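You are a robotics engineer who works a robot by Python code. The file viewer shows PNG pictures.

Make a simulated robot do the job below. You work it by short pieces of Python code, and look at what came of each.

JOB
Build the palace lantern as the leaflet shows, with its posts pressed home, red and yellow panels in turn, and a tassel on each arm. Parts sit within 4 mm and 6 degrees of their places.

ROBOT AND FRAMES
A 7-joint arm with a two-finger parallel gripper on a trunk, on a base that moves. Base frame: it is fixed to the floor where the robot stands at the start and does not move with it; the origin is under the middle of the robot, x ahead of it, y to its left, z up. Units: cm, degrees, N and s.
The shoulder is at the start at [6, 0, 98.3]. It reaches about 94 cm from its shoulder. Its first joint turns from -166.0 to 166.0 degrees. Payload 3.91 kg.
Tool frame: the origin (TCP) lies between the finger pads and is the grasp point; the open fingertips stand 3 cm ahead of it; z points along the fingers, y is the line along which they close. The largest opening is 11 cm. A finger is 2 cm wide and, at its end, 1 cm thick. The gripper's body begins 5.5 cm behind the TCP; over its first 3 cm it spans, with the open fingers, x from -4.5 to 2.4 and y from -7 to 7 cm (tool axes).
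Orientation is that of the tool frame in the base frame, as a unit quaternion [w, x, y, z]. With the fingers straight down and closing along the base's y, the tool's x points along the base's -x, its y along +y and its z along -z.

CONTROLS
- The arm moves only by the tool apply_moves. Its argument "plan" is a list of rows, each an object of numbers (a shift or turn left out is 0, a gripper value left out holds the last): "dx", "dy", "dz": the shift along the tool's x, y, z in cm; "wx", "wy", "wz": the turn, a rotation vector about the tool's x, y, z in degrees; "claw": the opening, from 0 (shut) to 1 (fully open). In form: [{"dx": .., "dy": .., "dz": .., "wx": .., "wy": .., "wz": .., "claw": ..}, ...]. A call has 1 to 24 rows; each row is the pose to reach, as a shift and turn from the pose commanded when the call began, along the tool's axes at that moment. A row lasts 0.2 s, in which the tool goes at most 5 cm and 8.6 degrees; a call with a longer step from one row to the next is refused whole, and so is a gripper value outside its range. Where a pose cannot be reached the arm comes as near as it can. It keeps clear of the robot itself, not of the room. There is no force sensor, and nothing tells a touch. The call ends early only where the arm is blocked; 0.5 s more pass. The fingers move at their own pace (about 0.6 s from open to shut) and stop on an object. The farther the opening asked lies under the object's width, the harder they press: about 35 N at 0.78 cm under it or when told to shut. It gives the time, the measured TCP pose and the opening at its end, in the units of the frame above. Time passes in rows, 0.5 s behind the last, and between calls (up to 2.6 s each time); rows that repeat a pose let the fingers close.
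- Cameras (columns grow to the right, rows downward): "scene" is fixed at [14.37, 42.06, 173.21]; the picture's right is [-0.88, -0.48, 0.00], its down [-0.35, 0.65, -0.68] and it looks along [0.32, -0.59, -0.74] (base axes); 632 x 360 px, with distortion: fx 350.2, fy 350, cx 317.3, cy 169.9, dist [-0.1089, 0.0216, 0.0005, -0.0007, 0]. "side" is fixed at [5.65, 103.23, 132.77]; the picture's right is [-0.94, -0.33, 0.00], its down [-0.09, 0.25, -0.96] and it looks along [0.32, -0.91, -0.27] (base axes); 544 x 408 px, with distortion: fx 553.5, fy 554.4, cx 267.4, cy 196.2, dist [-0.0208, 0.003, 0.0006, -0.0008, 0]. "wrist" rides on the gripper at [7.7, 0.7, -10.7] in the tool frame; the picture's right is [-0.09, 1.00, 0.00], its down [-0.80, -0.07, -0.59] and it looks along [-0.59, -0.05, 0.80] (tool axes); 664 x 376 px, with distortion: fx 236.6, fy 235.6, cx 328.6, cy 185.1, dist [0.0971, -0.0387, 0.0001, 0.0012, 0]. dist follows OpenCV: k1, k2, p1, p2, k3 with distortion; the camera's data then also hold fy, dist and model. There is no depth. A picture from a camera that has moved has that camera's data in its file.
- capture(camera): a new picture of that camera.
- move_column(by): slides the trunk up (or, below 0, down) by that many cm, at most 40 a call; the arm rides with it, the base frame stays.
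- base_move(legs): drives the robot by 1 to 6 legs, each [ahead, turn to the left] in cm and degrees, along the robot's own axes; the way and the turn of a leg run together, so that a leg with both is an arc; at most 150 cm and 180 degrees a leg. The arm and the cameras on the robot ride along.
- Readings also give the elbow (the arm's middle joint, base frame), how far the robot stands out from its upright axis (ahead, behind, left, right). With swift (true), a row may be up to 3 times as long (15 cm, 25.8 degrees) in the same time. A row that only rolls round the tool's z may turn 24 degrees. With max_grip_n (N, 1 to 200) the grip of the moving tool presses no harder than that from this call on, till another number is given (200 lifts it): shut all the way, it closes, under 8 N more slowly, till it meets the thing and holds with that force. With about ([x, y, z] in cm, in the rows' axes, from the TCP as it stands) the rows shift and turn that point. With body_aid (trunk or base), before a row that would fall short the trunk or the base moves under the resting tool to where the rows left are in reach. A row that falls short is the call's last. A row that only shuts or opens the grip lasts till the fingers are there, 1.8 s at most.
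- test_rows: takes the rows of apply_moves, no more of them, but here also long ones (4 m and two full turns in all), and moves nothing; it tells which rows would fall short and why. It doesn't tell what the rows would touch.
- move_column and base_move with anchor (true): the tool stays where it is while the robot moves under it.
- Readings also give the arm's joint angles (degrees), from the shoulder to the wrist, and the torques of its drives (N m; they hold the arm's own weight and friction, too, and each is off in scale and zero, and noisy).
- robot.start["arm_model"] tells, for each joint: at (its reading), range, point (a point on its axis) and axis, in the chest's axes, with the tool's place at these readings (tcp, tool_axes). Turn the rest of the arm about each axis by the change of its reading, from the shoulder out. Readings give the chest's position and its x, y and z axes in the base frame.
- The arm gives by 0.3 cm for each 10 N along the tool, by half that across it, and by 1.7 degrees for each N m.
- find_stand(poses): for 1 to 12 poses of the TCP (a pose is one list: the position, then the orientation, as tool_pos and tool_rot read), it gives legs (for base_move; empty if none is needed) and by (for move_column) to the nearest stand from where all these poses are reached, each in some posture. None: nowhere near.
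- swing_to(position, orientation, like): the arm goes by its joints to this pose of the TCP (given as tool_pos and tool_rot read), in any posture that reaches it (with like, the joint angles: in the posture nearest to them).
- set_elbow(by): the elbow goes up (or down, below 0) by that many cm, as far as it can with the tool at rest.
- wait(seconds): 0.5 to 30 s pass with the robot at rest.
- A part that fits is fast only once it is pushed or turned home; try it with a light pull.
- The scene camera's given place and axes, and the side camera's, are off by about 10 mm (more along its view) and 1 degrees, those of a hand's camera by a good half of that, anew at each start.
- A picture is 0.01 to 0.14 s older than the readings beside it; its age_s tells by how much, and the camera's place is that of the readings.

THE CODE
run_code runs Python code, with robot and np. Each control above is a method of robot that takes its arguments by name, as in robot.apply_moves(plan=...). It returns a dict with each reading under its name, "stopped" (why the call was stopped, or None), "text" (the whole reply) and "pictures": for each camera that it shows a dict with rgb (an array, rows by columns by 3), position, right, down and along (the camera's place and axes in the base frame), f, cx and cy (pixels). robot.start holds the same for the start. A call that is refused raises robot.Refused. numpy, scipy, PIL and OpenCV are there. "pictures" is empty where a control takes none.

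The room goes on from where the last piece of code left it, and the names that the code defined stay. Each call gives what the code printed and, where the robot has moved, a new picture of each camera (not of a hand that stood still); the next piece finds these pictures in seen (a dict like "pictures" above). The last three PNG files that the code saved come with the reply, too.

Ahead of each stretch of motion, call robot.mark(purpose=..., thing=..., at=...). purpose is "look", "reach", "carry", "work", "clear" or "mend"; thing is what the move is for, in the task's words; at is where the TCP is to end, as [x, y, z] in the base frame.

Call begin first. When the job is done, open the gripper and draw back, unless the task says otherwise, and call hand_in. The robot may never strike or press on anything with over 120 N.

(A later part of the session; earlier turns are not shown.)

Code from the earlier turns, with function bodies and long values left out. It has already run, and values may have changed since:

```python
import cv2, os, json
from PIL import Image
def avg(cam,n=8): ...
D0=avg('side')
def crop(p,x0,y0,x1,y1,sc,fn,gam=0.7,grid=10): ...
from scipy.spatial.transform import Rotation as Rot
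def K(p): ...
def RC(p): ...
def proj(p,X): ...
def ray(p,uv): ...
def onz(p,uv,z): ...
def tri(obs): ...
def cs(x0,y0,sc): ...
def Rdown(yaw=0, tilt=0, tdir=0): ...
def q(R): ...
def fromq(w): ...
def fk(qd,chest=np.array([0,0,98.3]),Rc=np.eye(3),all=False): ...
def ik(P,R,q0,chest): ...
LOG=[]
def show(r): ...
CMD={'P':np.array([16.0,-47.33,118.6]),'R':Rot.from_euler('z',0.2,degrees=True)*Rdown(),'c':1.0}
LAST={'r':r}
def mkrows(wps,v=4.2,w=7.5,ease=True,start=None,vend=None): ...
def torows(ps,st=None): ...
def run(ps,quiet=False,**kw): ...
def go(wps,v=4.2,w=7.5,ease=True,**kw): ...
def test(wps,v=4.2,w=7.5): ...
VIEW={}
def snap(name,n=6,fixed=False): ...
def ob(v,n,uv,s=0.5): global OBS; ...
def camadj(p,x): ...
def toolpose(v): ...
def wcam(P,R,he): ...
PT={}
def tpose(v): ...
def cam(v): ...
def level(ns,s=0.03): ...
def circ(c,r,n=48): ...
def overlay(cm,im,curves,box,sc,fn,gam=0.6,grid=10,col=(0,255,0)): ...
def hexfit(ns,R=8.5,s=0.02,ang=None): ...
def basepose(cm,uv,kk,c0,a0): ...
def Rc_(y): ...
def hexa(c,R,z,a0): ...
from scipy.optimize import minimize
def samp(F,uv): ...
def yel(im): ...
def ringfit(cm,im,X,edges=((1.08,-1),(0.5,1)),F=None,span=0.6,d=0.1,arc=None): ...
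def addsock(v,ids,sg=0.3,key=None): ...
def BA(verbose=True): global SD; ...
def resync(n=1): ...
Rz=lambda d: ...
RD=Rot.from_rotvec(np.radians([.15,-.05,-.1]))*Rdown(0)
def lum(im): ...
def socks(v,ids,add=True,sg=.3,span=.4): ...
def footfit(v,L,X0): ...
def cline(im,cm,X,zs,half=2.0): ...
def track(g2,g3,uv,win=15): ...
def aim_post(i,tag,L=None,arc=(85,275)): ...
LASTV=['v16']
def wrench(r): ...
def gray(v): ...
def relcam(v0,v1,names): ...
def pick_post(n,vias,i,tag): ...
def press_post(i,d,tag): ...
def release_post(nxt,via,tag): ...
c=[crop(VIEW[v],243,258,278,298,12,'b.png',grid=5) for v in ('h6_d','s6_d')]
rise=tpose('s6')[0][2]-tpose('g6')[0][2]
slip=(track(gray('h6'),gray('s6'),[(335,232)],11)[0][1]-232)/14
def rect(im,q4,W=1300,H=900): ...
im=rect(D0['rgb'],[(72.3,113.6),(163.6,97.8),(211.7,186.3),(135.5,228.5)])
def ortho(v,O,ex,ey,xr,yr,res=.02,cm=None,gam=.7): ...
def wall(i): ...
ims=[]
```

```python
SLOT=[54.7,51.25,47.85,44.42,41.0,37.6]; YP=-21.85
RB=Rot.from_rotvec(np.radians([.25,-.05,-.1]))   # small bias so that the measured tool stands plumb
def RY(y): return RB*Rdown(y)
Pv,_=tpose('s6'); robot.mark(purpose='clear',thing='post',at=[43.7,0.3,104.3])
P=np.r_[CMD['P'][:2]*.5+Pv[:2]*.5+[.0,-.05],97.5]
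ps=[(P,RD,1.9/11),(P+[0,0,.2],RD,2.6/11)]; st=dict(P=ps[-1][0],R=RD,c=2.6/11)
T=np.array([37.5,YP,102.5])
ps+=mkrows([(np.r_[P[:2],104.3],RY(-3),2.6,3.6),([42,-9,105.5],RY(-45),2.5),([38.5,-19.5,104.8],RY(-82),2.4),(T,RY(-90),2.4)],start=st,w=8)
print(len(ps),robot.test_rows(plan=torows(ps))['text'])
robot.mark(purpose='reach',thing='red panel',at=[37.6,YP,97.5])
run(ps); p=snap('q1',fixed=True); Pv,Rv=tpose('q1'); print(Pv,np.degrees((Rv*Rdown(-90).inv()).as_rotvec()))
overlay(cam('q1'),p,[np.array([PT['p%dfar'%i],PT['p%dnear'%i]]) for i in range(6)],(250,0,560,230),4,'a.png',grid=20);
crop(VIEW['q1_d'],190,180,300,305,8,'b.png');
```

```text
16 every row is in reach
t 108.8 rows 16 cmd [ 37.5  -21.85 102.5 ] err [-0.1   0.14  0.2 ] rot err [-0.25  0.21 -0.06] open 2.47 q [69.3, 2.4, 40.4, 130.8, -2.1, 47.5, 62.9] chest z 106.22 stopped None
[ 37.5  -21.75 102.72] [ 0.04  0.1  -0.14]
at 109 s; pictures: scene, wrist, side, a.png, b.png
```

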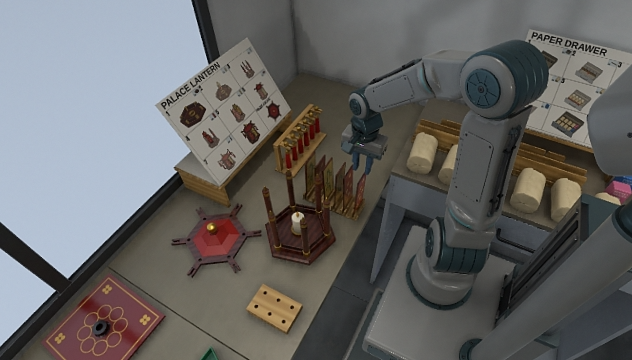

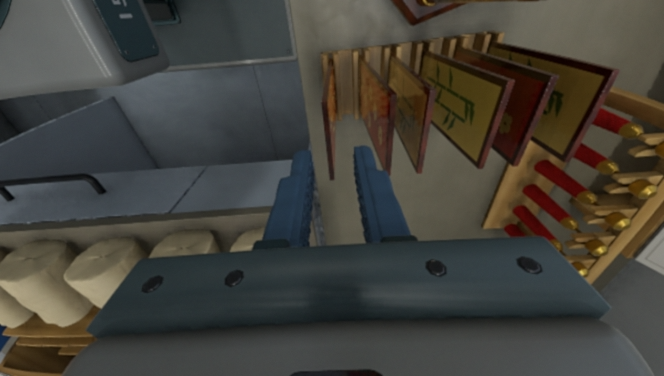

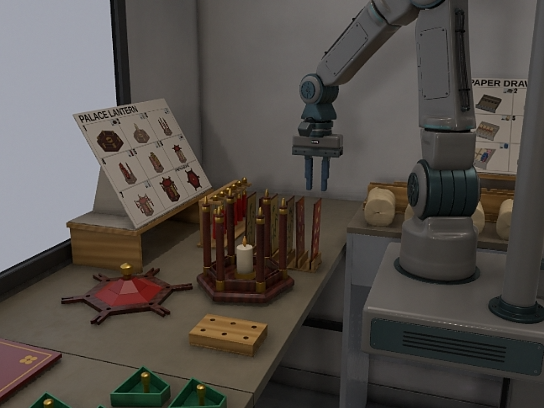

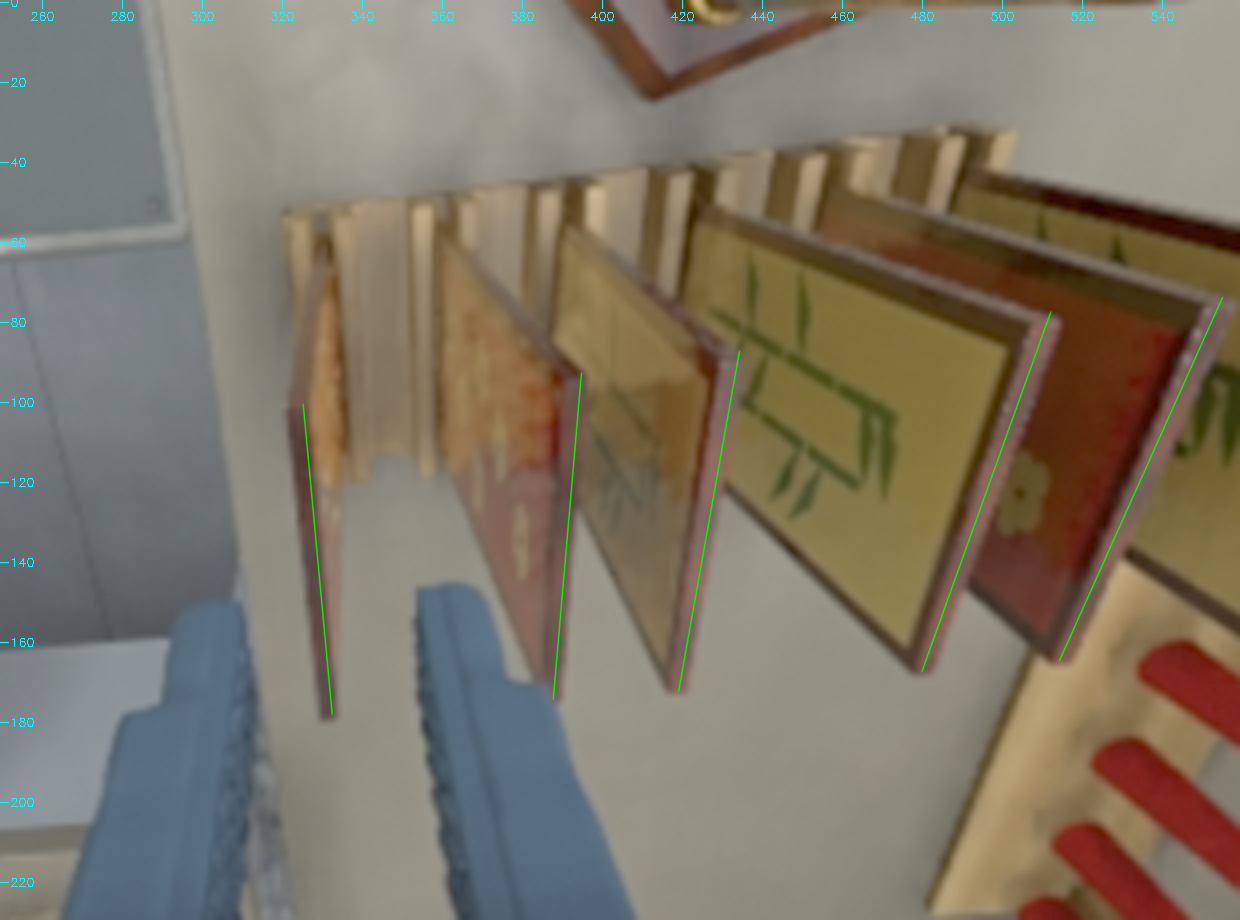

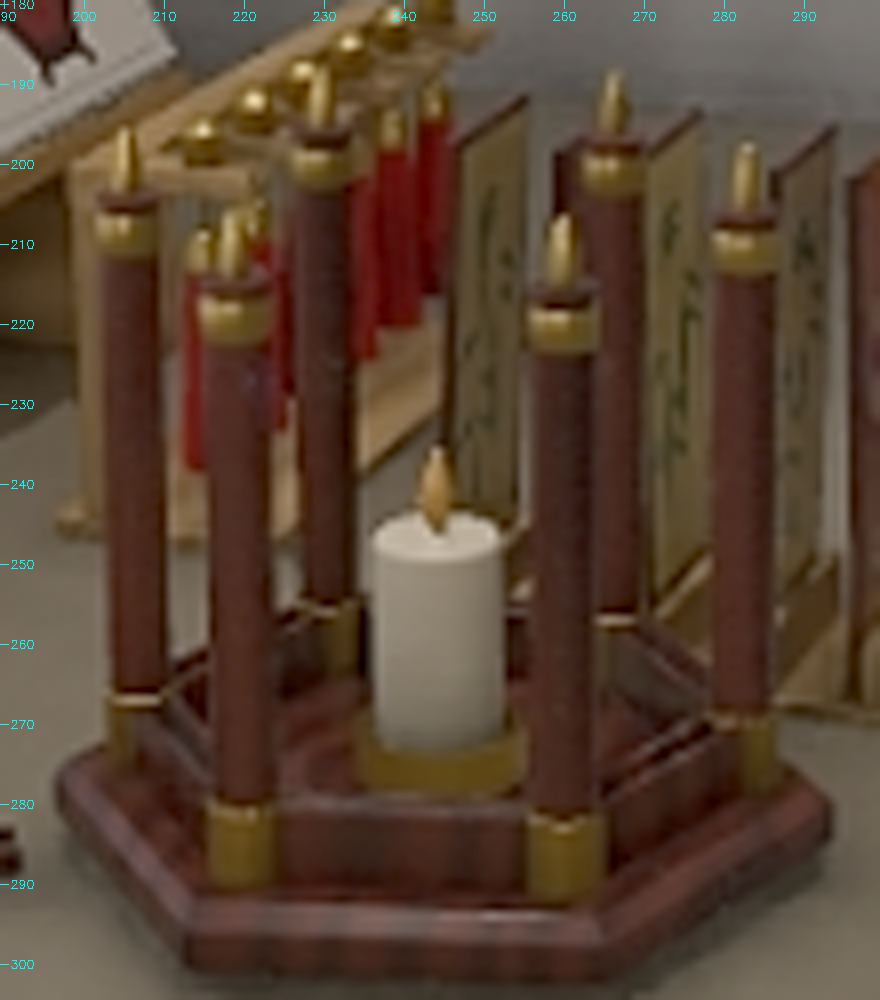

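```python
Q=cs(250,0,4)
for n,u in dict(p5near=Q(297,404),p5far=Q(328,719),p4near=Q(573,375),p3near=Q(731,353),p3far=Q(677,693),p2near=Q(1049,318),p2far=Q(919,675),p1near=Q(1221,302),p1far=Q(1059,665)).items(): ob('q1',n,u,.6)
Q2=cs(190,180,8)
for i,u in {0:Q2(748,143),1:Q2(562,215),2:Q2(233,209),3:Q2(125,126),4:Q2(320,64),5:Q2(613,70)}.items():
    X=PT['b%d'%i]; d_=ray(cam('D'),u)[0]; c0=cam('D')['position']; t=np.dot(X[:2]-c0[:2],d_[:2])/np.dot(d_[:2],d_[:2]); print('pin',i,c0+t*d_-[X[0],X[1],0])
BA(False); print([ (np.linalg.norm(PT['p%dfar'%i]-PT['p%dnear'%i]).round(2),((PT['p%dfar'%i]+PT['p%dnear'%i])/2).round(2)) for i in range(6)])
def pick_panel(k,tag):
    Pv,_=tpose(LASTV[0]); off=CMD['P']-Pv; top=(PT['p%dfar'%k]+PT['p%dnear'%k])/2
    Pg=np.array([SLOT[k]+off[0]*.6+.05,top[1]+off[1]*.7,97.45]); Pa=Pg+[(top[0]-SLOT[k])*.4,0,0]; R=RY(-90)
    ps=mkrows([(Pa,R,2.2)],v=2.2); ps+=[((Pa+Pg)/2,R,1.2/11),(Pg,R,.45/11),(Pg,R,0),(Pg,R,0)]
    run(ps); snap('g'+tag,n=3); print('grip',tpose('g'+tag)[0],'panel',top); assert .1<LAST['r']['opening']<.5
    return Pg
LASTV[0]='q1'
Pg=pick_panel(5,'P1')
M,e_,n_=wall(0); robot.mark(purpose='carry',thing='red panel',at=[M[0].round(1),M[1].round(1),99.4])
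T=np.r_[M[:2]+[.05,-.08],118.4]
go([(Pg+[0,0,3],RY(-90),0,1.8),(Pg+[0,.3,14],RY(-90),0,4.4),([38.3,-18.5,118.6],RY(-94),0,4.2),([41,-9,119.3],RY(-103),0,4.2),(T,RY(-105.6),0,3)]); p=snap('hP1',fixed=True)
crop(p,240,0,430,240,5,'a.png'); crop(VIEW['hP1_d'],220,90,320,240,7,'b.png');
```

```text
pin 0 [ -0.06  -0.02 100.8 ]
pin 1 [ -0.   -0.  100.8]
pin 2 [ -0.04  -0.02 100.73]
pin 3 [ -0.05  -0.02 100.86]
pin 4 [ -0.03  -0.01 100.83]
pin 5 [  0.     0.   100.86]
[(np.float64(6.21), array([ 54.14, -21.85,  96.96])), (np.float64(6.25), array([ 50.78, -21.85,  96.96])), (np.float64(6.31), array([ 48.41, -21.84,  96.96])), (np.float64(6.3), array([ 43.99, -21.84,  96.95])), (np.float64(6.23), array([ 41.59, -21.88,  96.95])), (np.float64(6.19), array([ 37.19, -21.88,  96.95]))]
t 111.2 rows 8 cmd [ 37.63 -21.96  97.45] err [-0.05 -0.02  0.3 ] rot err [-0.17 -0.03 -0.06] open 0.26 q [70.3, 10.4, 43.5, 134.1, -11.1, 38.9, 71.9] chest z 106.23 stopped None
grip [ 37.54 -21.91  97.76] panel [ 37.19 -21.88  96.95]
t 114.2 rows 12 cmd [ 42.54  -3.9  118.4 ] err [-0.06 -0.15  0.25] rot err [ 0.18  0.24 -0.15] open 0.26 q [74.5, -18.7, 61.5, 111.7, 17.0, 78.2, 88.0] chest z 106.26 stopped None
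at 114 s; pictures: scene, wrist, side, a.png, b.png
```

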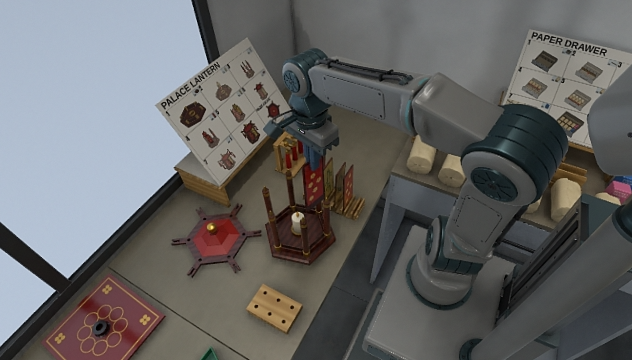

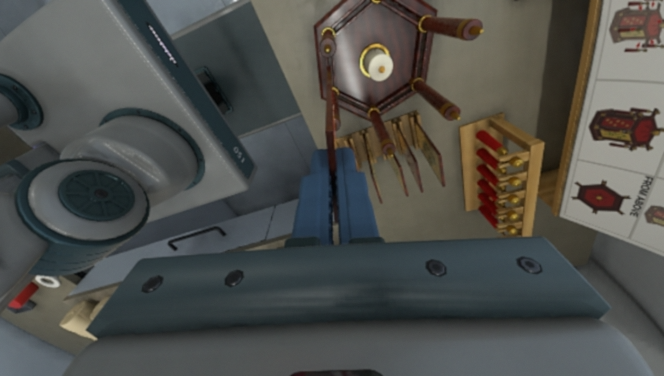

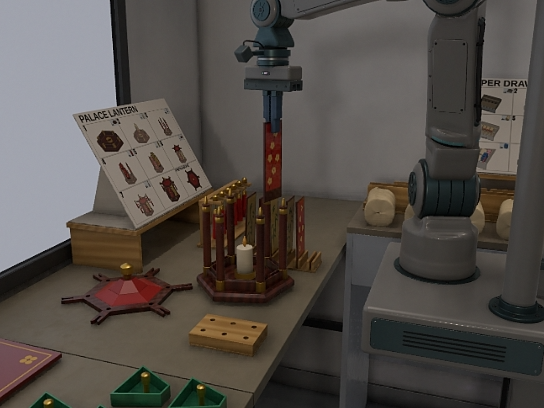

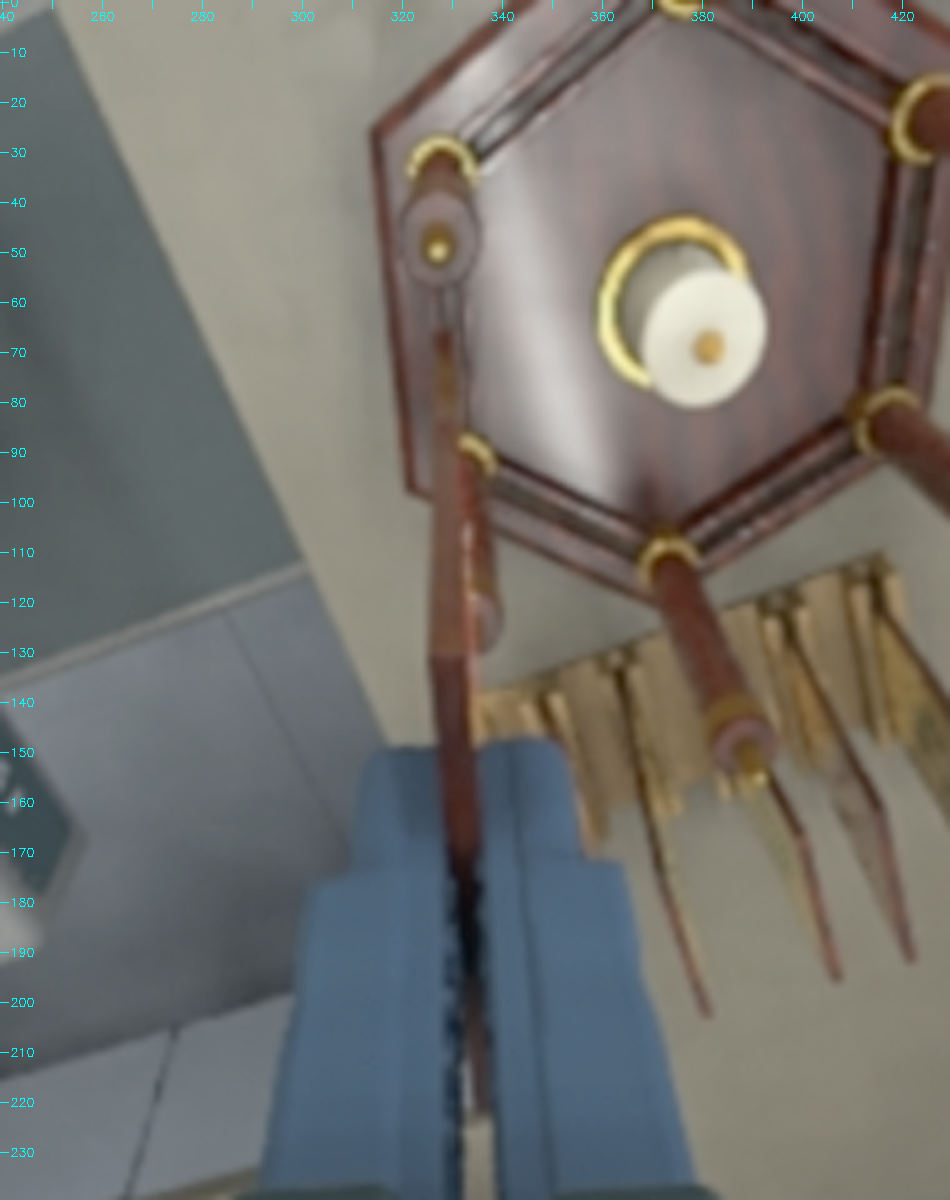

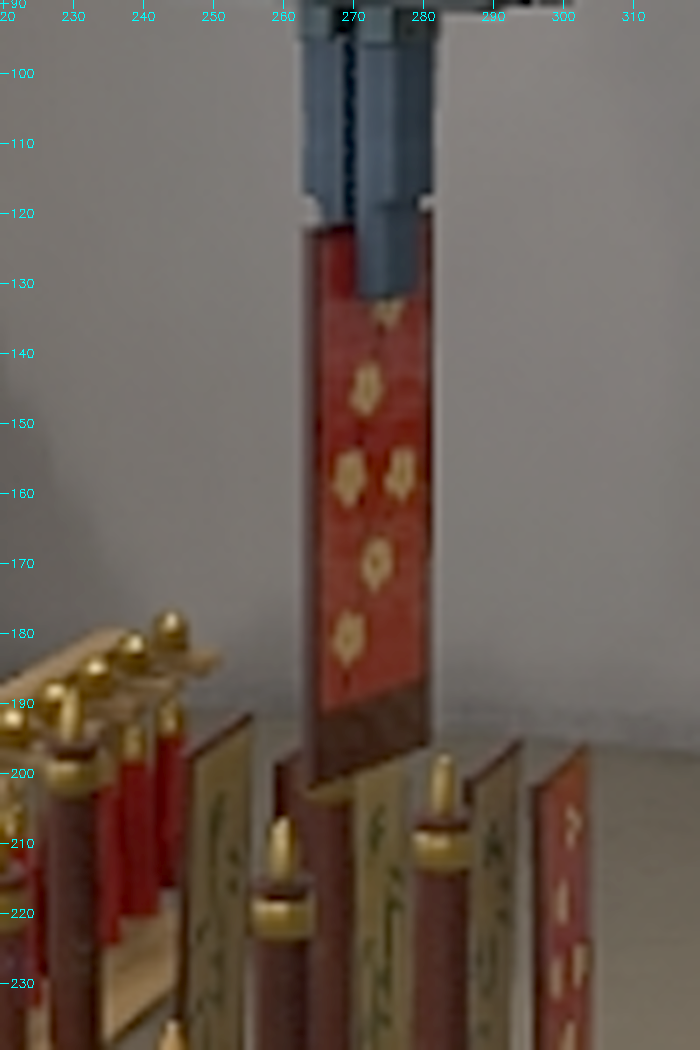

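```python
def inhand(uv,z):
    cw=cam('W'); return onz(cw,uv,z)[0]
def ringshift(v,ids=range(6),cup=True,span=.3,show=False):
    """shift of the lantern as seen in view v against the map, from the brass arcs that face the camera"""
    cm=cam(v); F=yel(VIEW[v]['rgb']); arcs=[]
    LCn=np.mean([PT['b%d'%i] for i in range(6)],0)
    for nm,X,r_,hw,da in [(i,PT['b%d'%i],.95,.22,70) for i in ids]+([('cup',np.r_[LCn[:2],83.72],2.19,.42,75)] if cup else []):
        w=cm['position']-X; a0=np.arctan2(w[1],w[0]); t=a0+np.radians(np.linspace(-da,da,29)); U=np.c_[np.cos(t),np.sin(t),0*t]; u=proj(cm,X+U*r_)
        ok=(u[:,0]>3)&(u[:,0]<660)&(u[:,1]>3)&(u[:,1]<236)&((X+U*r_-cm['position'])@cm['along']>1)
        if ok.sum()>12: arcs.append((nm,X,U[ok],r_,hw))
    def one(a_,o):
        nm,X,U,r_,hw=a_; c=X+[o[0],o[1],0]; f_=lambda rr:samp(F,proj(cm,c+U*rr))
        g_=np.minimum(f_(r_)-f_(r_+hw),f_(r_)-f_(r_-hw))*.3+(2*f_(r_)-f_(r_+hw)-f_(r_-hw))*.35
        return np.mean(np.sqrt(np.clip(g_,0,None)+4)-2)
    G=np.arange(-span,span+.01,.06)
    def opt(f_):
        best=min((-f_((i,j)),i,j) for i in G for j in G)
        m=minimize(lambda o:-f_(o),best[1:],method='Nelder-Mead',options=dict(xatol=.003,fatol=1e-4,initial_simplex=np.array(best[1:])+[[0,0],[.04,0],[0,.04]])); return m.x,-m.fun
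    o,s_=opt(lambda o:sum(one(a_,o) for a_ in arcs))
    per={a_[0]:opt(lambda o:one(a_,o)) for a_ in arcs}
    print(' shift',o,'|',' '.join('%s:%s(%.1f)'%(k,v_[0],v_[1]) for k,v_ in per.items()))
    return o,per
v='hP1'; cD=cam('D'); M,e_,n_=wall(0); Pv,Rv=tpose(v); print('tool',Pv,np.degrees((Rv*Rdown(-105.6).inv()).as_rotvec()))
Bq=cs(220,90,7)
def onplane(cm,u,O,n): d=ray(cm,u)[0]; return cm['position']+d*np.dot(O-cm['position'],n)/np.dot(d,n)
for nm,u in dict(TL=Bq(312,228),BL=Bq(312,788),BR=Bq(430,745),TR=Bq(432,210)).items():
    X=onplane(cD,u,Pv,n_); print(nm,X,Rv.inv().apply(X-Pv))
zt_=tpose('gP1')[0][2]-96.95; print('top',zt_,inhand((329.3,130.3),zt_),inhand((335,223.5),zt_))
for L in (16.3,16.5): print(L,inhand((328,66.2),zt_+L))
o,per=ringshift(v)
crop(VIEW[v],315,55,345,80,24,'a.png',grid=5);
```

```text
tool [ 42.49  -4.   118.62] [ 0.41  0.13 -0.21]
TL [ 43.25  -1.29 117.74] [ 2.81 -0.01  0.91]
BL [ 43.25  -1.29 101.33] [ 2.71  0.06 17.31]
BR [ 41.57  -7.32 101.26] [-3.56  0.08 17.35]
TR [ 41.6   -7.2  117.61] [-3.33  0.02  0.99]
top 0.8116028062867855 [3.01 0.01 0.81] [-3.33 -0.16  0.81]
16.3 [ 2.89 -0.08 17.11]
16.5 [ 2.86 -0.08 17.31]
 shift [-0.13 -0.13] | 0:[-0.15 -0.16](1.7) 1:[-0.15 -0.12](4.2) 3:[-0.12 -0.12](3.5) 4:[-0.08 -0.11](1.9) 5:[-0.12 -0.17](2.0) cup:[-0.14 -0.08](7.1)
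at 114 s; pictures: a.png
```

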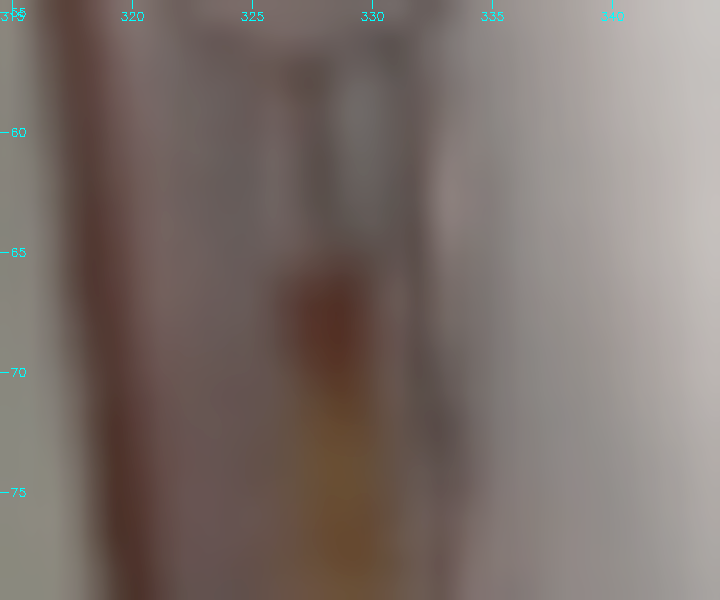

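```python
PW=6.24
def panelfoot(v,uv,zb=17.05):
    c=inhand(uv,zb); rel=c-[PW/2,0,0]; return rel
def paneloff(v,rel,i,o=(0,0)):
    Pv,Rv=tpose(v); M,e_,n_=wall(i); F_=Pv+Rv.apply(rel); d=F_-M-[o[0],o[1],0]
    yaw=np.degrees(np.arcsin(np.cross(e_,Rv.apply([1,0,0]))[2]))*np.sign(np.dot(e_,Rv.apply([1,0,0])))
    print(' foot',F_,'along',np.dot(d,e_).round(2),'across',np.dot(d,n_).round(2),'above',d[2].round(2),'yaw',yaw.round(2)); return d
rel=panelfoot(v,(328.2,65.4)); print(rel)
d=paneloff(v,rel,0,o*.65)
im=VIEW[v]['rgb'].astype(float); cm=cam(v)
print('near pin',onz(cm,cs(240,0,5)(437,250),100.75)[0]-PT['b1'],'pin5',onz(cm,cs(240,0,5)(757,776),100.75)[0]-PT['b5'])
```

```text
[-0.15 -0.05 17.05]
 foot [ 42.36  -4.01 101.57] along -0.11 across 0.01 above 17.13 yaw -0.23
near pin [-0.09 -0.04 16.3 ] pin5 [-0.13  0.05 16.3 ]
at 114 s; pictures: none, as the robot has not moved
```

```python
def lower_panel(i,d,tag,dyaw=0):
    R=Rz(dyaw)*CMD['R']; P=CMD['P'][:2]-d[:2]+[.05,0]; z=CMD['P'][2]-d[2]+.6
    go([(np.r_[P,CMD['P'][2]-1.2],R,0,1.0),(np.r_[P,CMD['P'][2]-3.8],R,0,1.5),(np.r_[P,z+2],R,0,3.),(np.r_[P,z],R,0,1.3)],ease=False); snap('k'+tag,fixed=True)
lower_panel(0,d,'P1',.15)
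o,per=ringshift('kP1'); d=paneloff('kP1',rel,0,o)
crop(VIEW['kP1'],280,0,480,240,4,'a.png'); crop(VIEW['kP1_d'],245,190,300,295,9,'b.png'); crop(VIEW['kP1_s'],290,185,345,260,13,'c.png');
```

```text
t 116.4 rows 9 cmd [ 42.62  -3.8  101.87] err [-0.14  0.05  0.13] rot err [ 0.18  0.24 -0.3 ] open 0.26 q [105.9, -14.0, 101.2, 130.1, 18.8, 48.8, 89.0] chest z 106.2 stopped None
 shift [-0.04 -0.05] | 0:[-0.03 -0.08](1.7) 1:[-0.04 -0.06](6.2) 3:[-0.03 -0.06](5.0) 4:[-0.04 -0.05](3.5) 5:[-0.04 -0.04](2.4) cup:[-0.06 -0.01](8.2)
 foot [42.43 -3.76 84.95] along 0.11 across 0.05 above 0.5 yaw -0.24
at 116 s; pictures: scene, wrist, side, a.png, b.png, c.png
```

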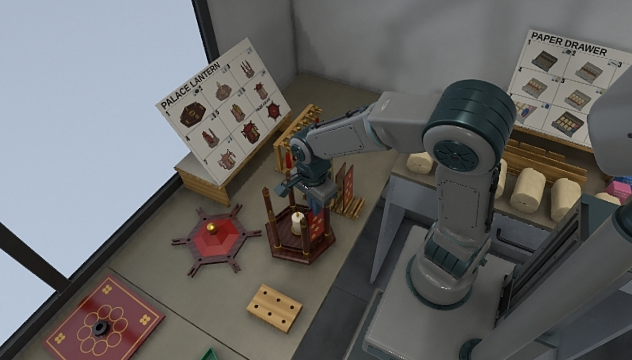

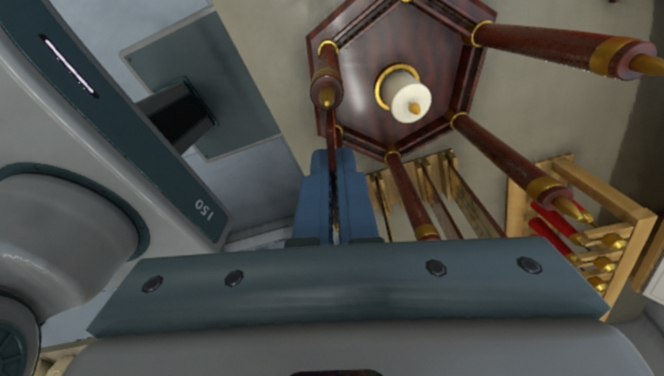

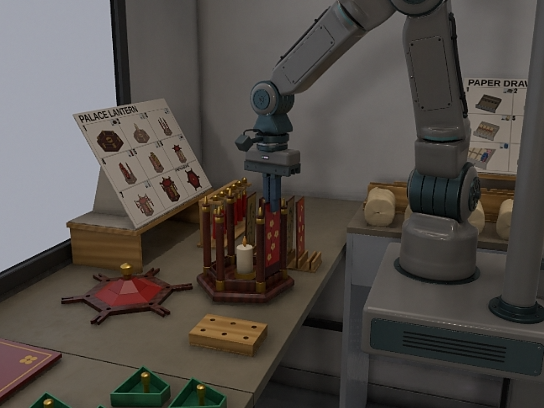

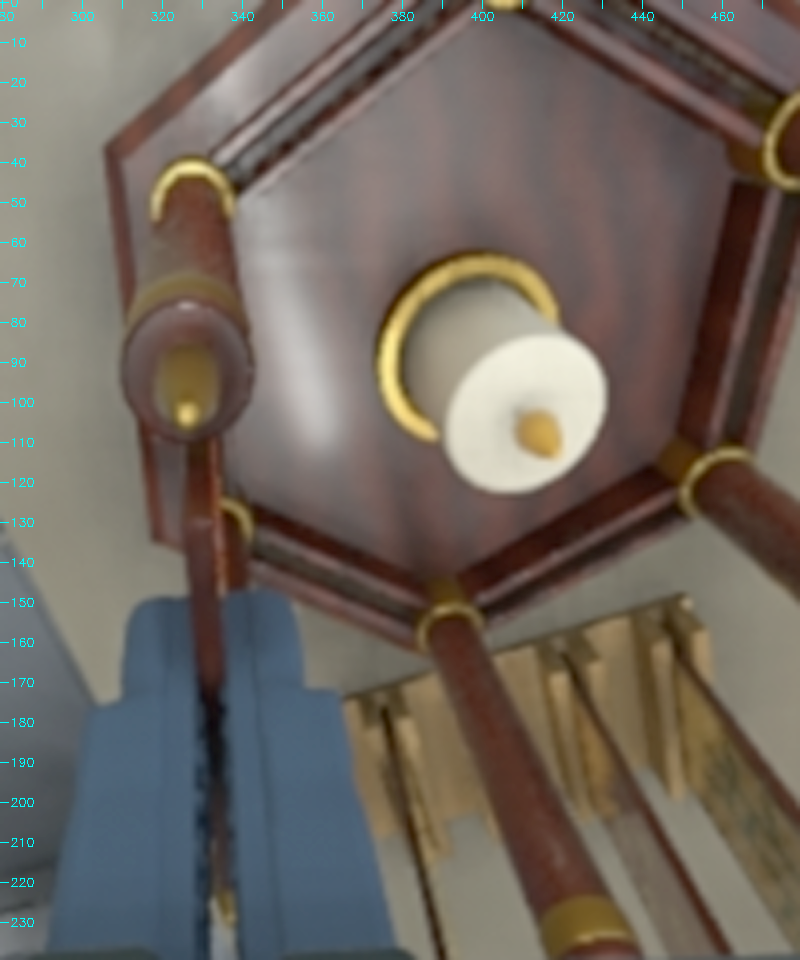

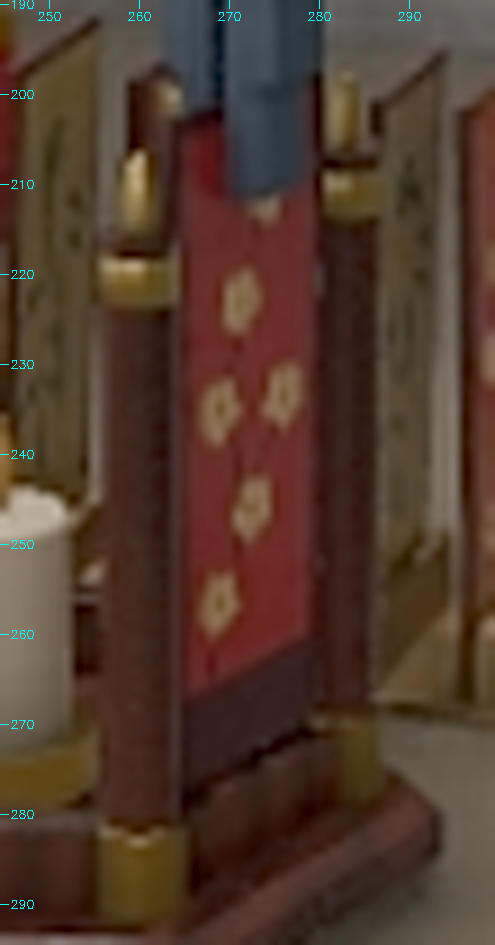

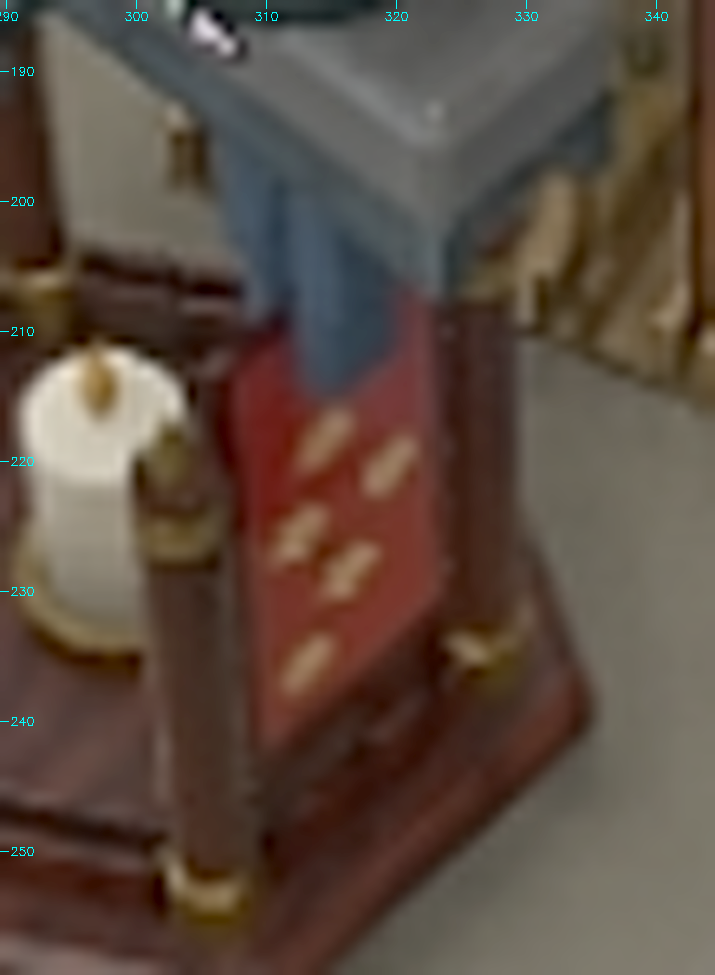

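```python
robot.mark(purpose='work',thing='red panel',at=[42.5,-3.85,99.3])
P=CMD['P']-[d[0],d[1],0]; R=CMD['R']
go([(P+[0,0,-.25],R,0,.3),(P+[0,0,-1.15],R,0,.45)],ease=False); snap('t',n=3); print(tpose('t')[0]-CMD['P'],LAST['r']['joint torques'],LOG[-2]['r']['joint torques'])
o,per=ringshift('t'); d=paneloff('t',rel,0,o)
print(track(gray('kP1'),gray('t'),[(329.3,130.3)],9))
```

```text
t 117.3 rows 3 cmd [ 42.64  -3.91 100.72] err [-0.08  0.06  0.16] rot err [ 0.14  0.49 -0.14] open 0.26 q [109.9, -15.8, 104.4, 130.7, 21.4, 47.6, 86.1] chest z 106.2 stopped None
[-0.04  0.03  0.15] [0.3, 9.6, -2.45, -6.42, 0.09, -0.1, 0.04] [0.75, 7.78, -1.68, -6.09, 0.17, -0.13, -0.04]
 shift [-0.05 -0.01] | 0:[-0.06 -0.06](1.7) 1:[-0.08 -0.03](6.0) 3:[-0.04 -0.01](5.1) 4:[-0.03 -0.  ](3.5) 5:[-0.04  0.  ](1.8) cup:[-0.07  0.02](8.1)
 foot [42.42 -3.91 83.83] along -0.08 across -0.01 above -0.62 yaw -0.11
[[329.52 131.55]]
at 117 s; pictures: scene, wrist, side
```

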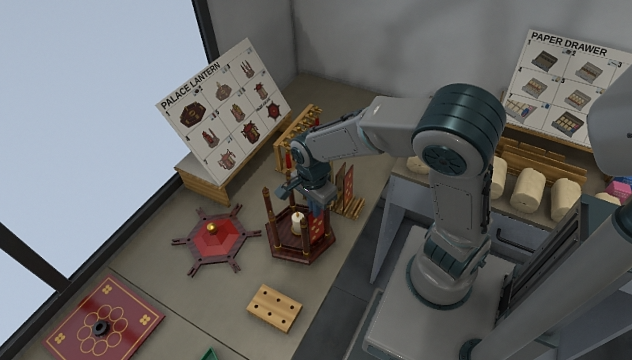

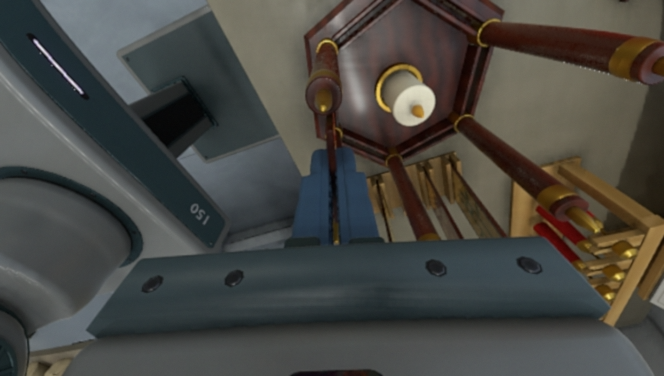

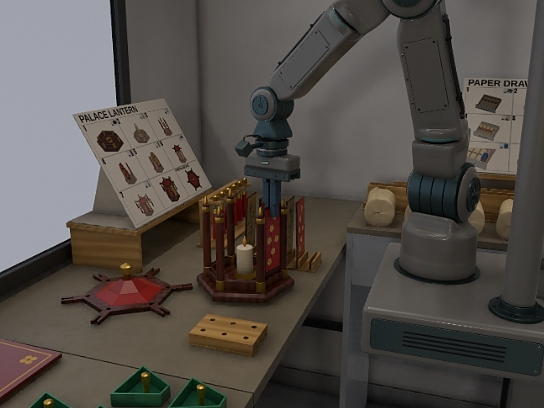

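```python
P=CMD['P']+[.02,.04,0]
go([(P+[0,0,-1.85],R,0)],v=.7); snap('sP1',fixed=True); print(tpose('sP1')[0]-CMD['P'],LAST['r']['joint torques'])
o,per=ringshift('sP1'); d=paneloff('sP1',rel,0,o)
c=[crop(VIEW[v],305,100,365,240,6,'a.png') for v in ('hP1','kP1','sP1')]; Image.fromarray(np.hstack(c)).save('a.png')
c=[crop(VIEW[v],245,190,300,295,8,'b.png') for v in ('kP1_d','sP1_d')]; Image.fromarray(np.hstack(c)).save('b.png')
```

```text
t 118.2 rows 4 cmd [42.66 -3.87 98.87] err [-0.11  0.06  0.63] rot err [ 0.02  0.26 -0.14] open 0.26 q [113.4, -18.0, 107.7, 131.5, 24.7, 46.0, 83.3] chest z 106.23 stopped None
[-0.04  0.08  0.58] [0.9, 7.36, -1.57, -2.83, 0.15, -0.36, 0.12]
 shift [-0.09  0.  ] | 0:[-0.07 -0.01](1.7) 1:[-0.07 -0.03](6.5) 3:[-0.1  -0.01](5.3) 4:[-0.08  0.03](3.3) 5:[-0.09  0.02](3.1) cup:[-0.12  0.04](8.4)
 foot [42.46 -3.82 82.4 ] along 0.02 across -0.06 above -2.04 yaw -0.17
at 118 s; pictures: scene, wrist, side, a.png, b.png
```

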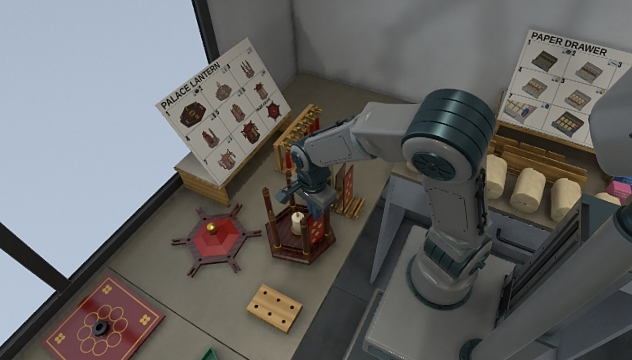

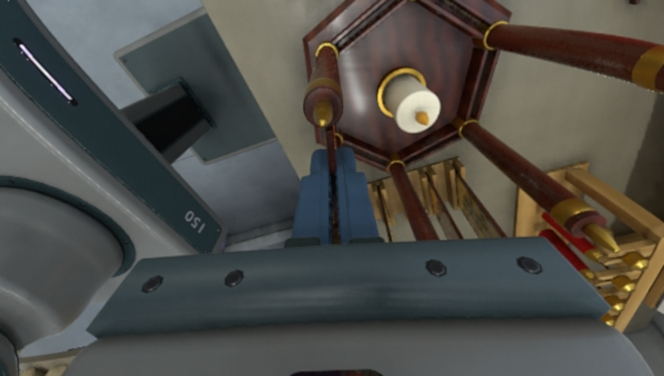

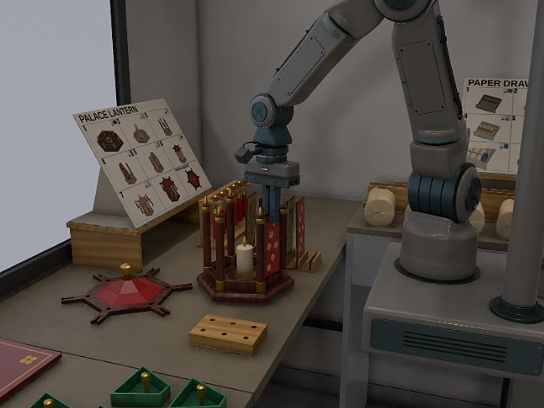

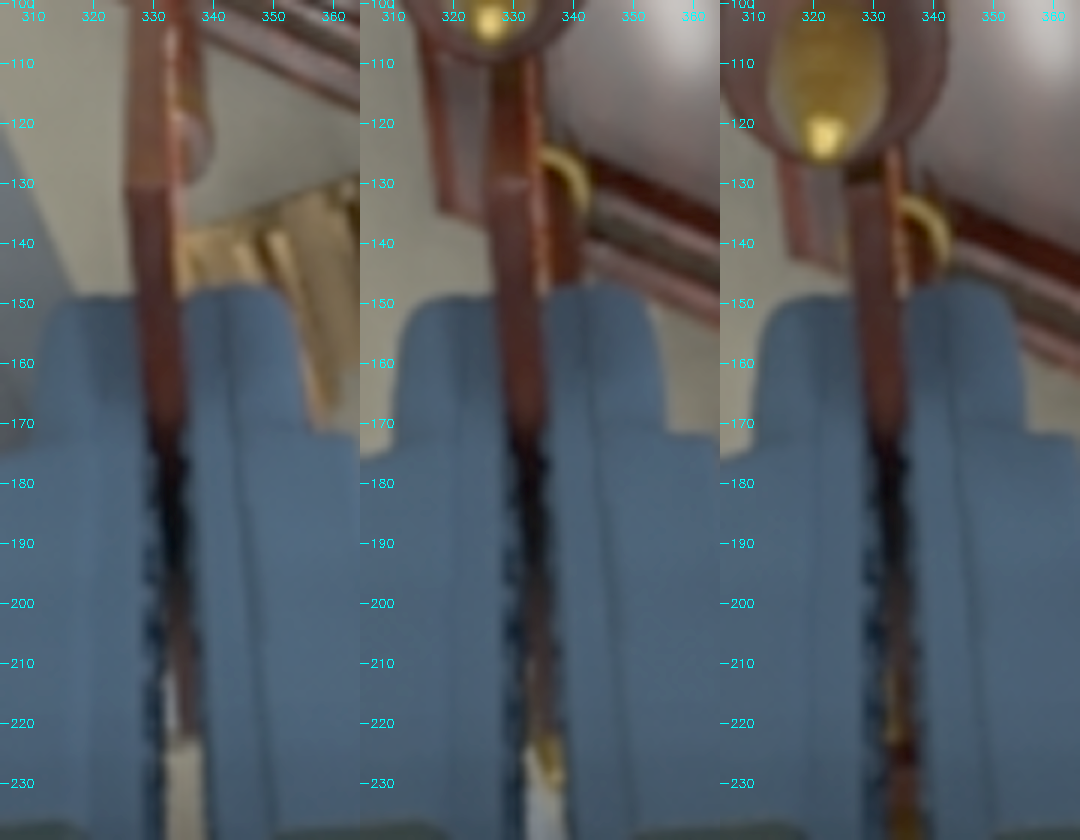

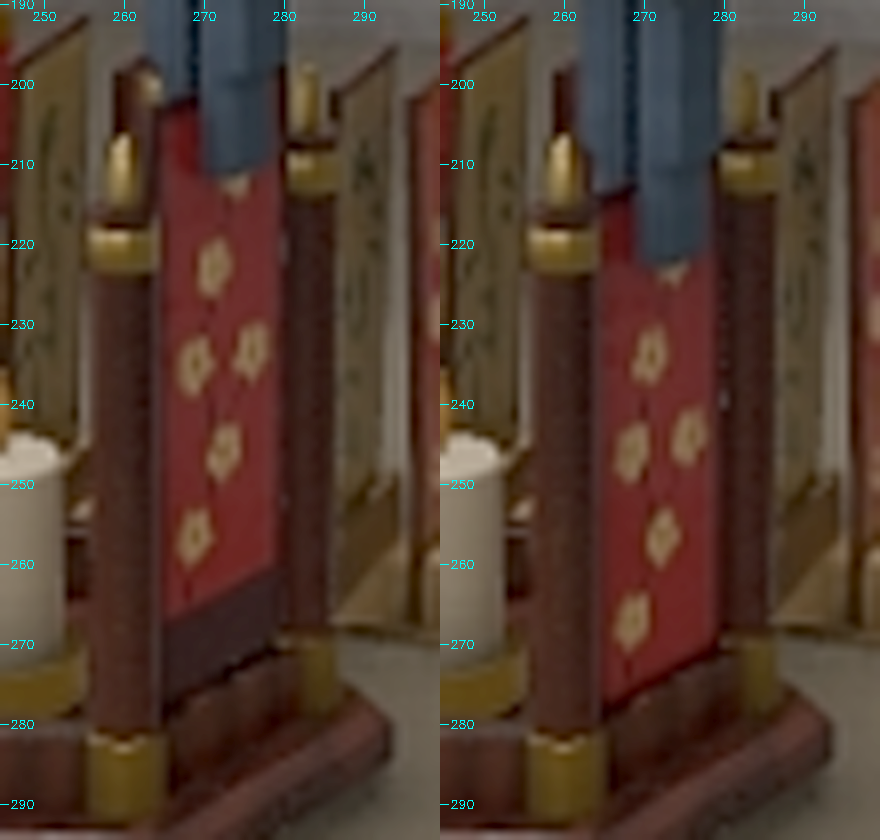

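```python
def yawof(R): x=R.apply([-1,0,0]); return np.degrees(np.arctan2(x[1],x[0]))
def release_panel(k,tag,thing):
    P=CMD['P']+[-.04,0,.45]; R=CMD['R']; y0=yawof(R); robot.mark(purpose='clear',thing=thing[0],at=[P[0].round(1),P[1].round(1),104.5])
    ps=[(P,R,.6/11),(P+[0,0,.1],R,2.2/11)]; st=dict(P=ps[-1][0],R=R,c=2.2/11)
    top=(PT['p%dfar'%k]+PT['p%dnear'%k])/2; T=np.array([(SLOT[k]+top[0])/2+.05,top[1]-.08,102.2]); A_=np.r_[P[:2],104.4]
    ps+=mkrows([(A_,R,2.3,3.2),(np.r_[(A_[:2]*.55+T[:2]*.45),105.6],RY(y0*.52-90*.48),2.3),(np.r_[(A_[:2]*.1+T[:2]*.9),104.6],RY(y0*.08-90*.92),2.3),(T,RY(-90),2.3)],start=st,w=8)
    t_=robot.test_rows(plan=torows(ps[:24]))['text']; assert 'every row' in t_,t_
    robot.mark(purpose='reach',thing=thing[1],at=[SLOT[k],YP,97.6])
    run(ps); snap('q'+tag,fixed=True); LASTV[0]='q'+tag
    cm=cam('q'+tag); im=VIEW['q'+tag]['rgb'].astype(float)
    # where is the top edge across the fingers?
    xs=np.arange(-.8,.81,.02); ys=np.linspace(-2.5,2.5,11); Fg=im[...,1]/im.sum(2)
    pr=np.array([samp(Fg,proj(cm,top+np.c_[np.full(11,x),ys,0*ys])).mean() for x in xs]); k_=np.argmin(np.convolve(pr,np.ones(13)/13,'same')[7:-7])+7
    print('top edge seen off by',xs[k_].round(2))
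    overlay(cm,VIEW['q'+tag],[np.array([PT['p%dfar'%k],PT['p%dnear'%k]])],(280,40,390,200),4,'p.png'); 
    return xs[k_]
def carry_panel(Pg,i,yaw,tag,thing):
    M,e_,n_=wall(i); robot.mark(purpose='carry',thing=thing,at=[M[0].round(1),M[1].round(1),99.4])
    T=np.r_[M[:2]+[.05,0],118.3]; A_=Pg[:2]; yi=lambda f:RY(-90+(yaw+90)*f)
    wp=[(Pg+[0,0,3],RY(-90),0,1.8),(Pg+[0,0,15],RY(-90),0,4.4),(np.r_[A_*.95+T[:2]*.05,117.6],yi(.03),0,4.2),(np.r_[A_*.65+T[:2]*.35,119.5],yi(.35),0,4.2),(T,RY(yaw),0,3.5)]
    ps=mkrows(wp,w=8); t_=robot.test_rows(plan=torows(ps[:24]))['text']; assert 'every row' in t_,t_
    run(ps); snap('h'+tag,fixed=True)
    c1=crop(VIEW['h'+tag],300,20,360,235,5,'a.png'); c2=crop(VIEW['h'+tag],315,50,345,86,30,'a.png',grid=5)[:1075]; Image.fromarray(np.hstack([c1,c2])).save('a.png')
    Pv,Rv=tpose('h'+tag); top=tpose('g'+tag); print('tool',Pv,np.degrees((Rv*Rdown(yaw).inv()).as_rotvec()))
e0=release_panel(4,'P2',('red panel','red panel')); assert abs(e0)<.4
Pg=pick_panel(4,'P2')
carry_panel(Pg,2,-45.6,'P2','red panel')
crop(VIEW['qP2_d'],190,180,300,305,7,'b.png');
```

```text
t 120.6 rows 10 cmd [ 41.34 -21.96 102.2 ] err [-0.18 -0.12  0.09] rot err [-0.01 -0.03  0.26] open 2.27 q [144.7, -16.6, 109.6, 125.5, 20.5, 50.7, 42.5] chest z 106.31 stopped None
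top edge seen off by -0.08
t 122.3 rows 8 cmd [ 41.15 -21.82  97.45] err [-0.22  0.03  0.2 ] rot err [-0.17 -0.03  0.26] open 0.3 q [150.9, -23.1, 114.9, 129.1, 30.4, 44.9, 33.5] chest z 106.37 stopped None
grip [ 40.95 -21.82  97.62] panel [ 41.59 -21.88  96.95]
t 125.6 rows 14 cmd [ 54.87  -0.66 118.3 ] err [0.01 0.19 0.15] rot err [-0.1   0.11  0.06] open 0.3 q [122.7, -24.7, 109.1, 89.9, 23.6, 82.4, 30.6] chest z 106.32 stopped None
tool [ 54.9   -0.48 118.48] [ 0.16  0.09 -0.03]
at 126 s; pictures: scene, wrist, side, p.png, a.png, b.png
```

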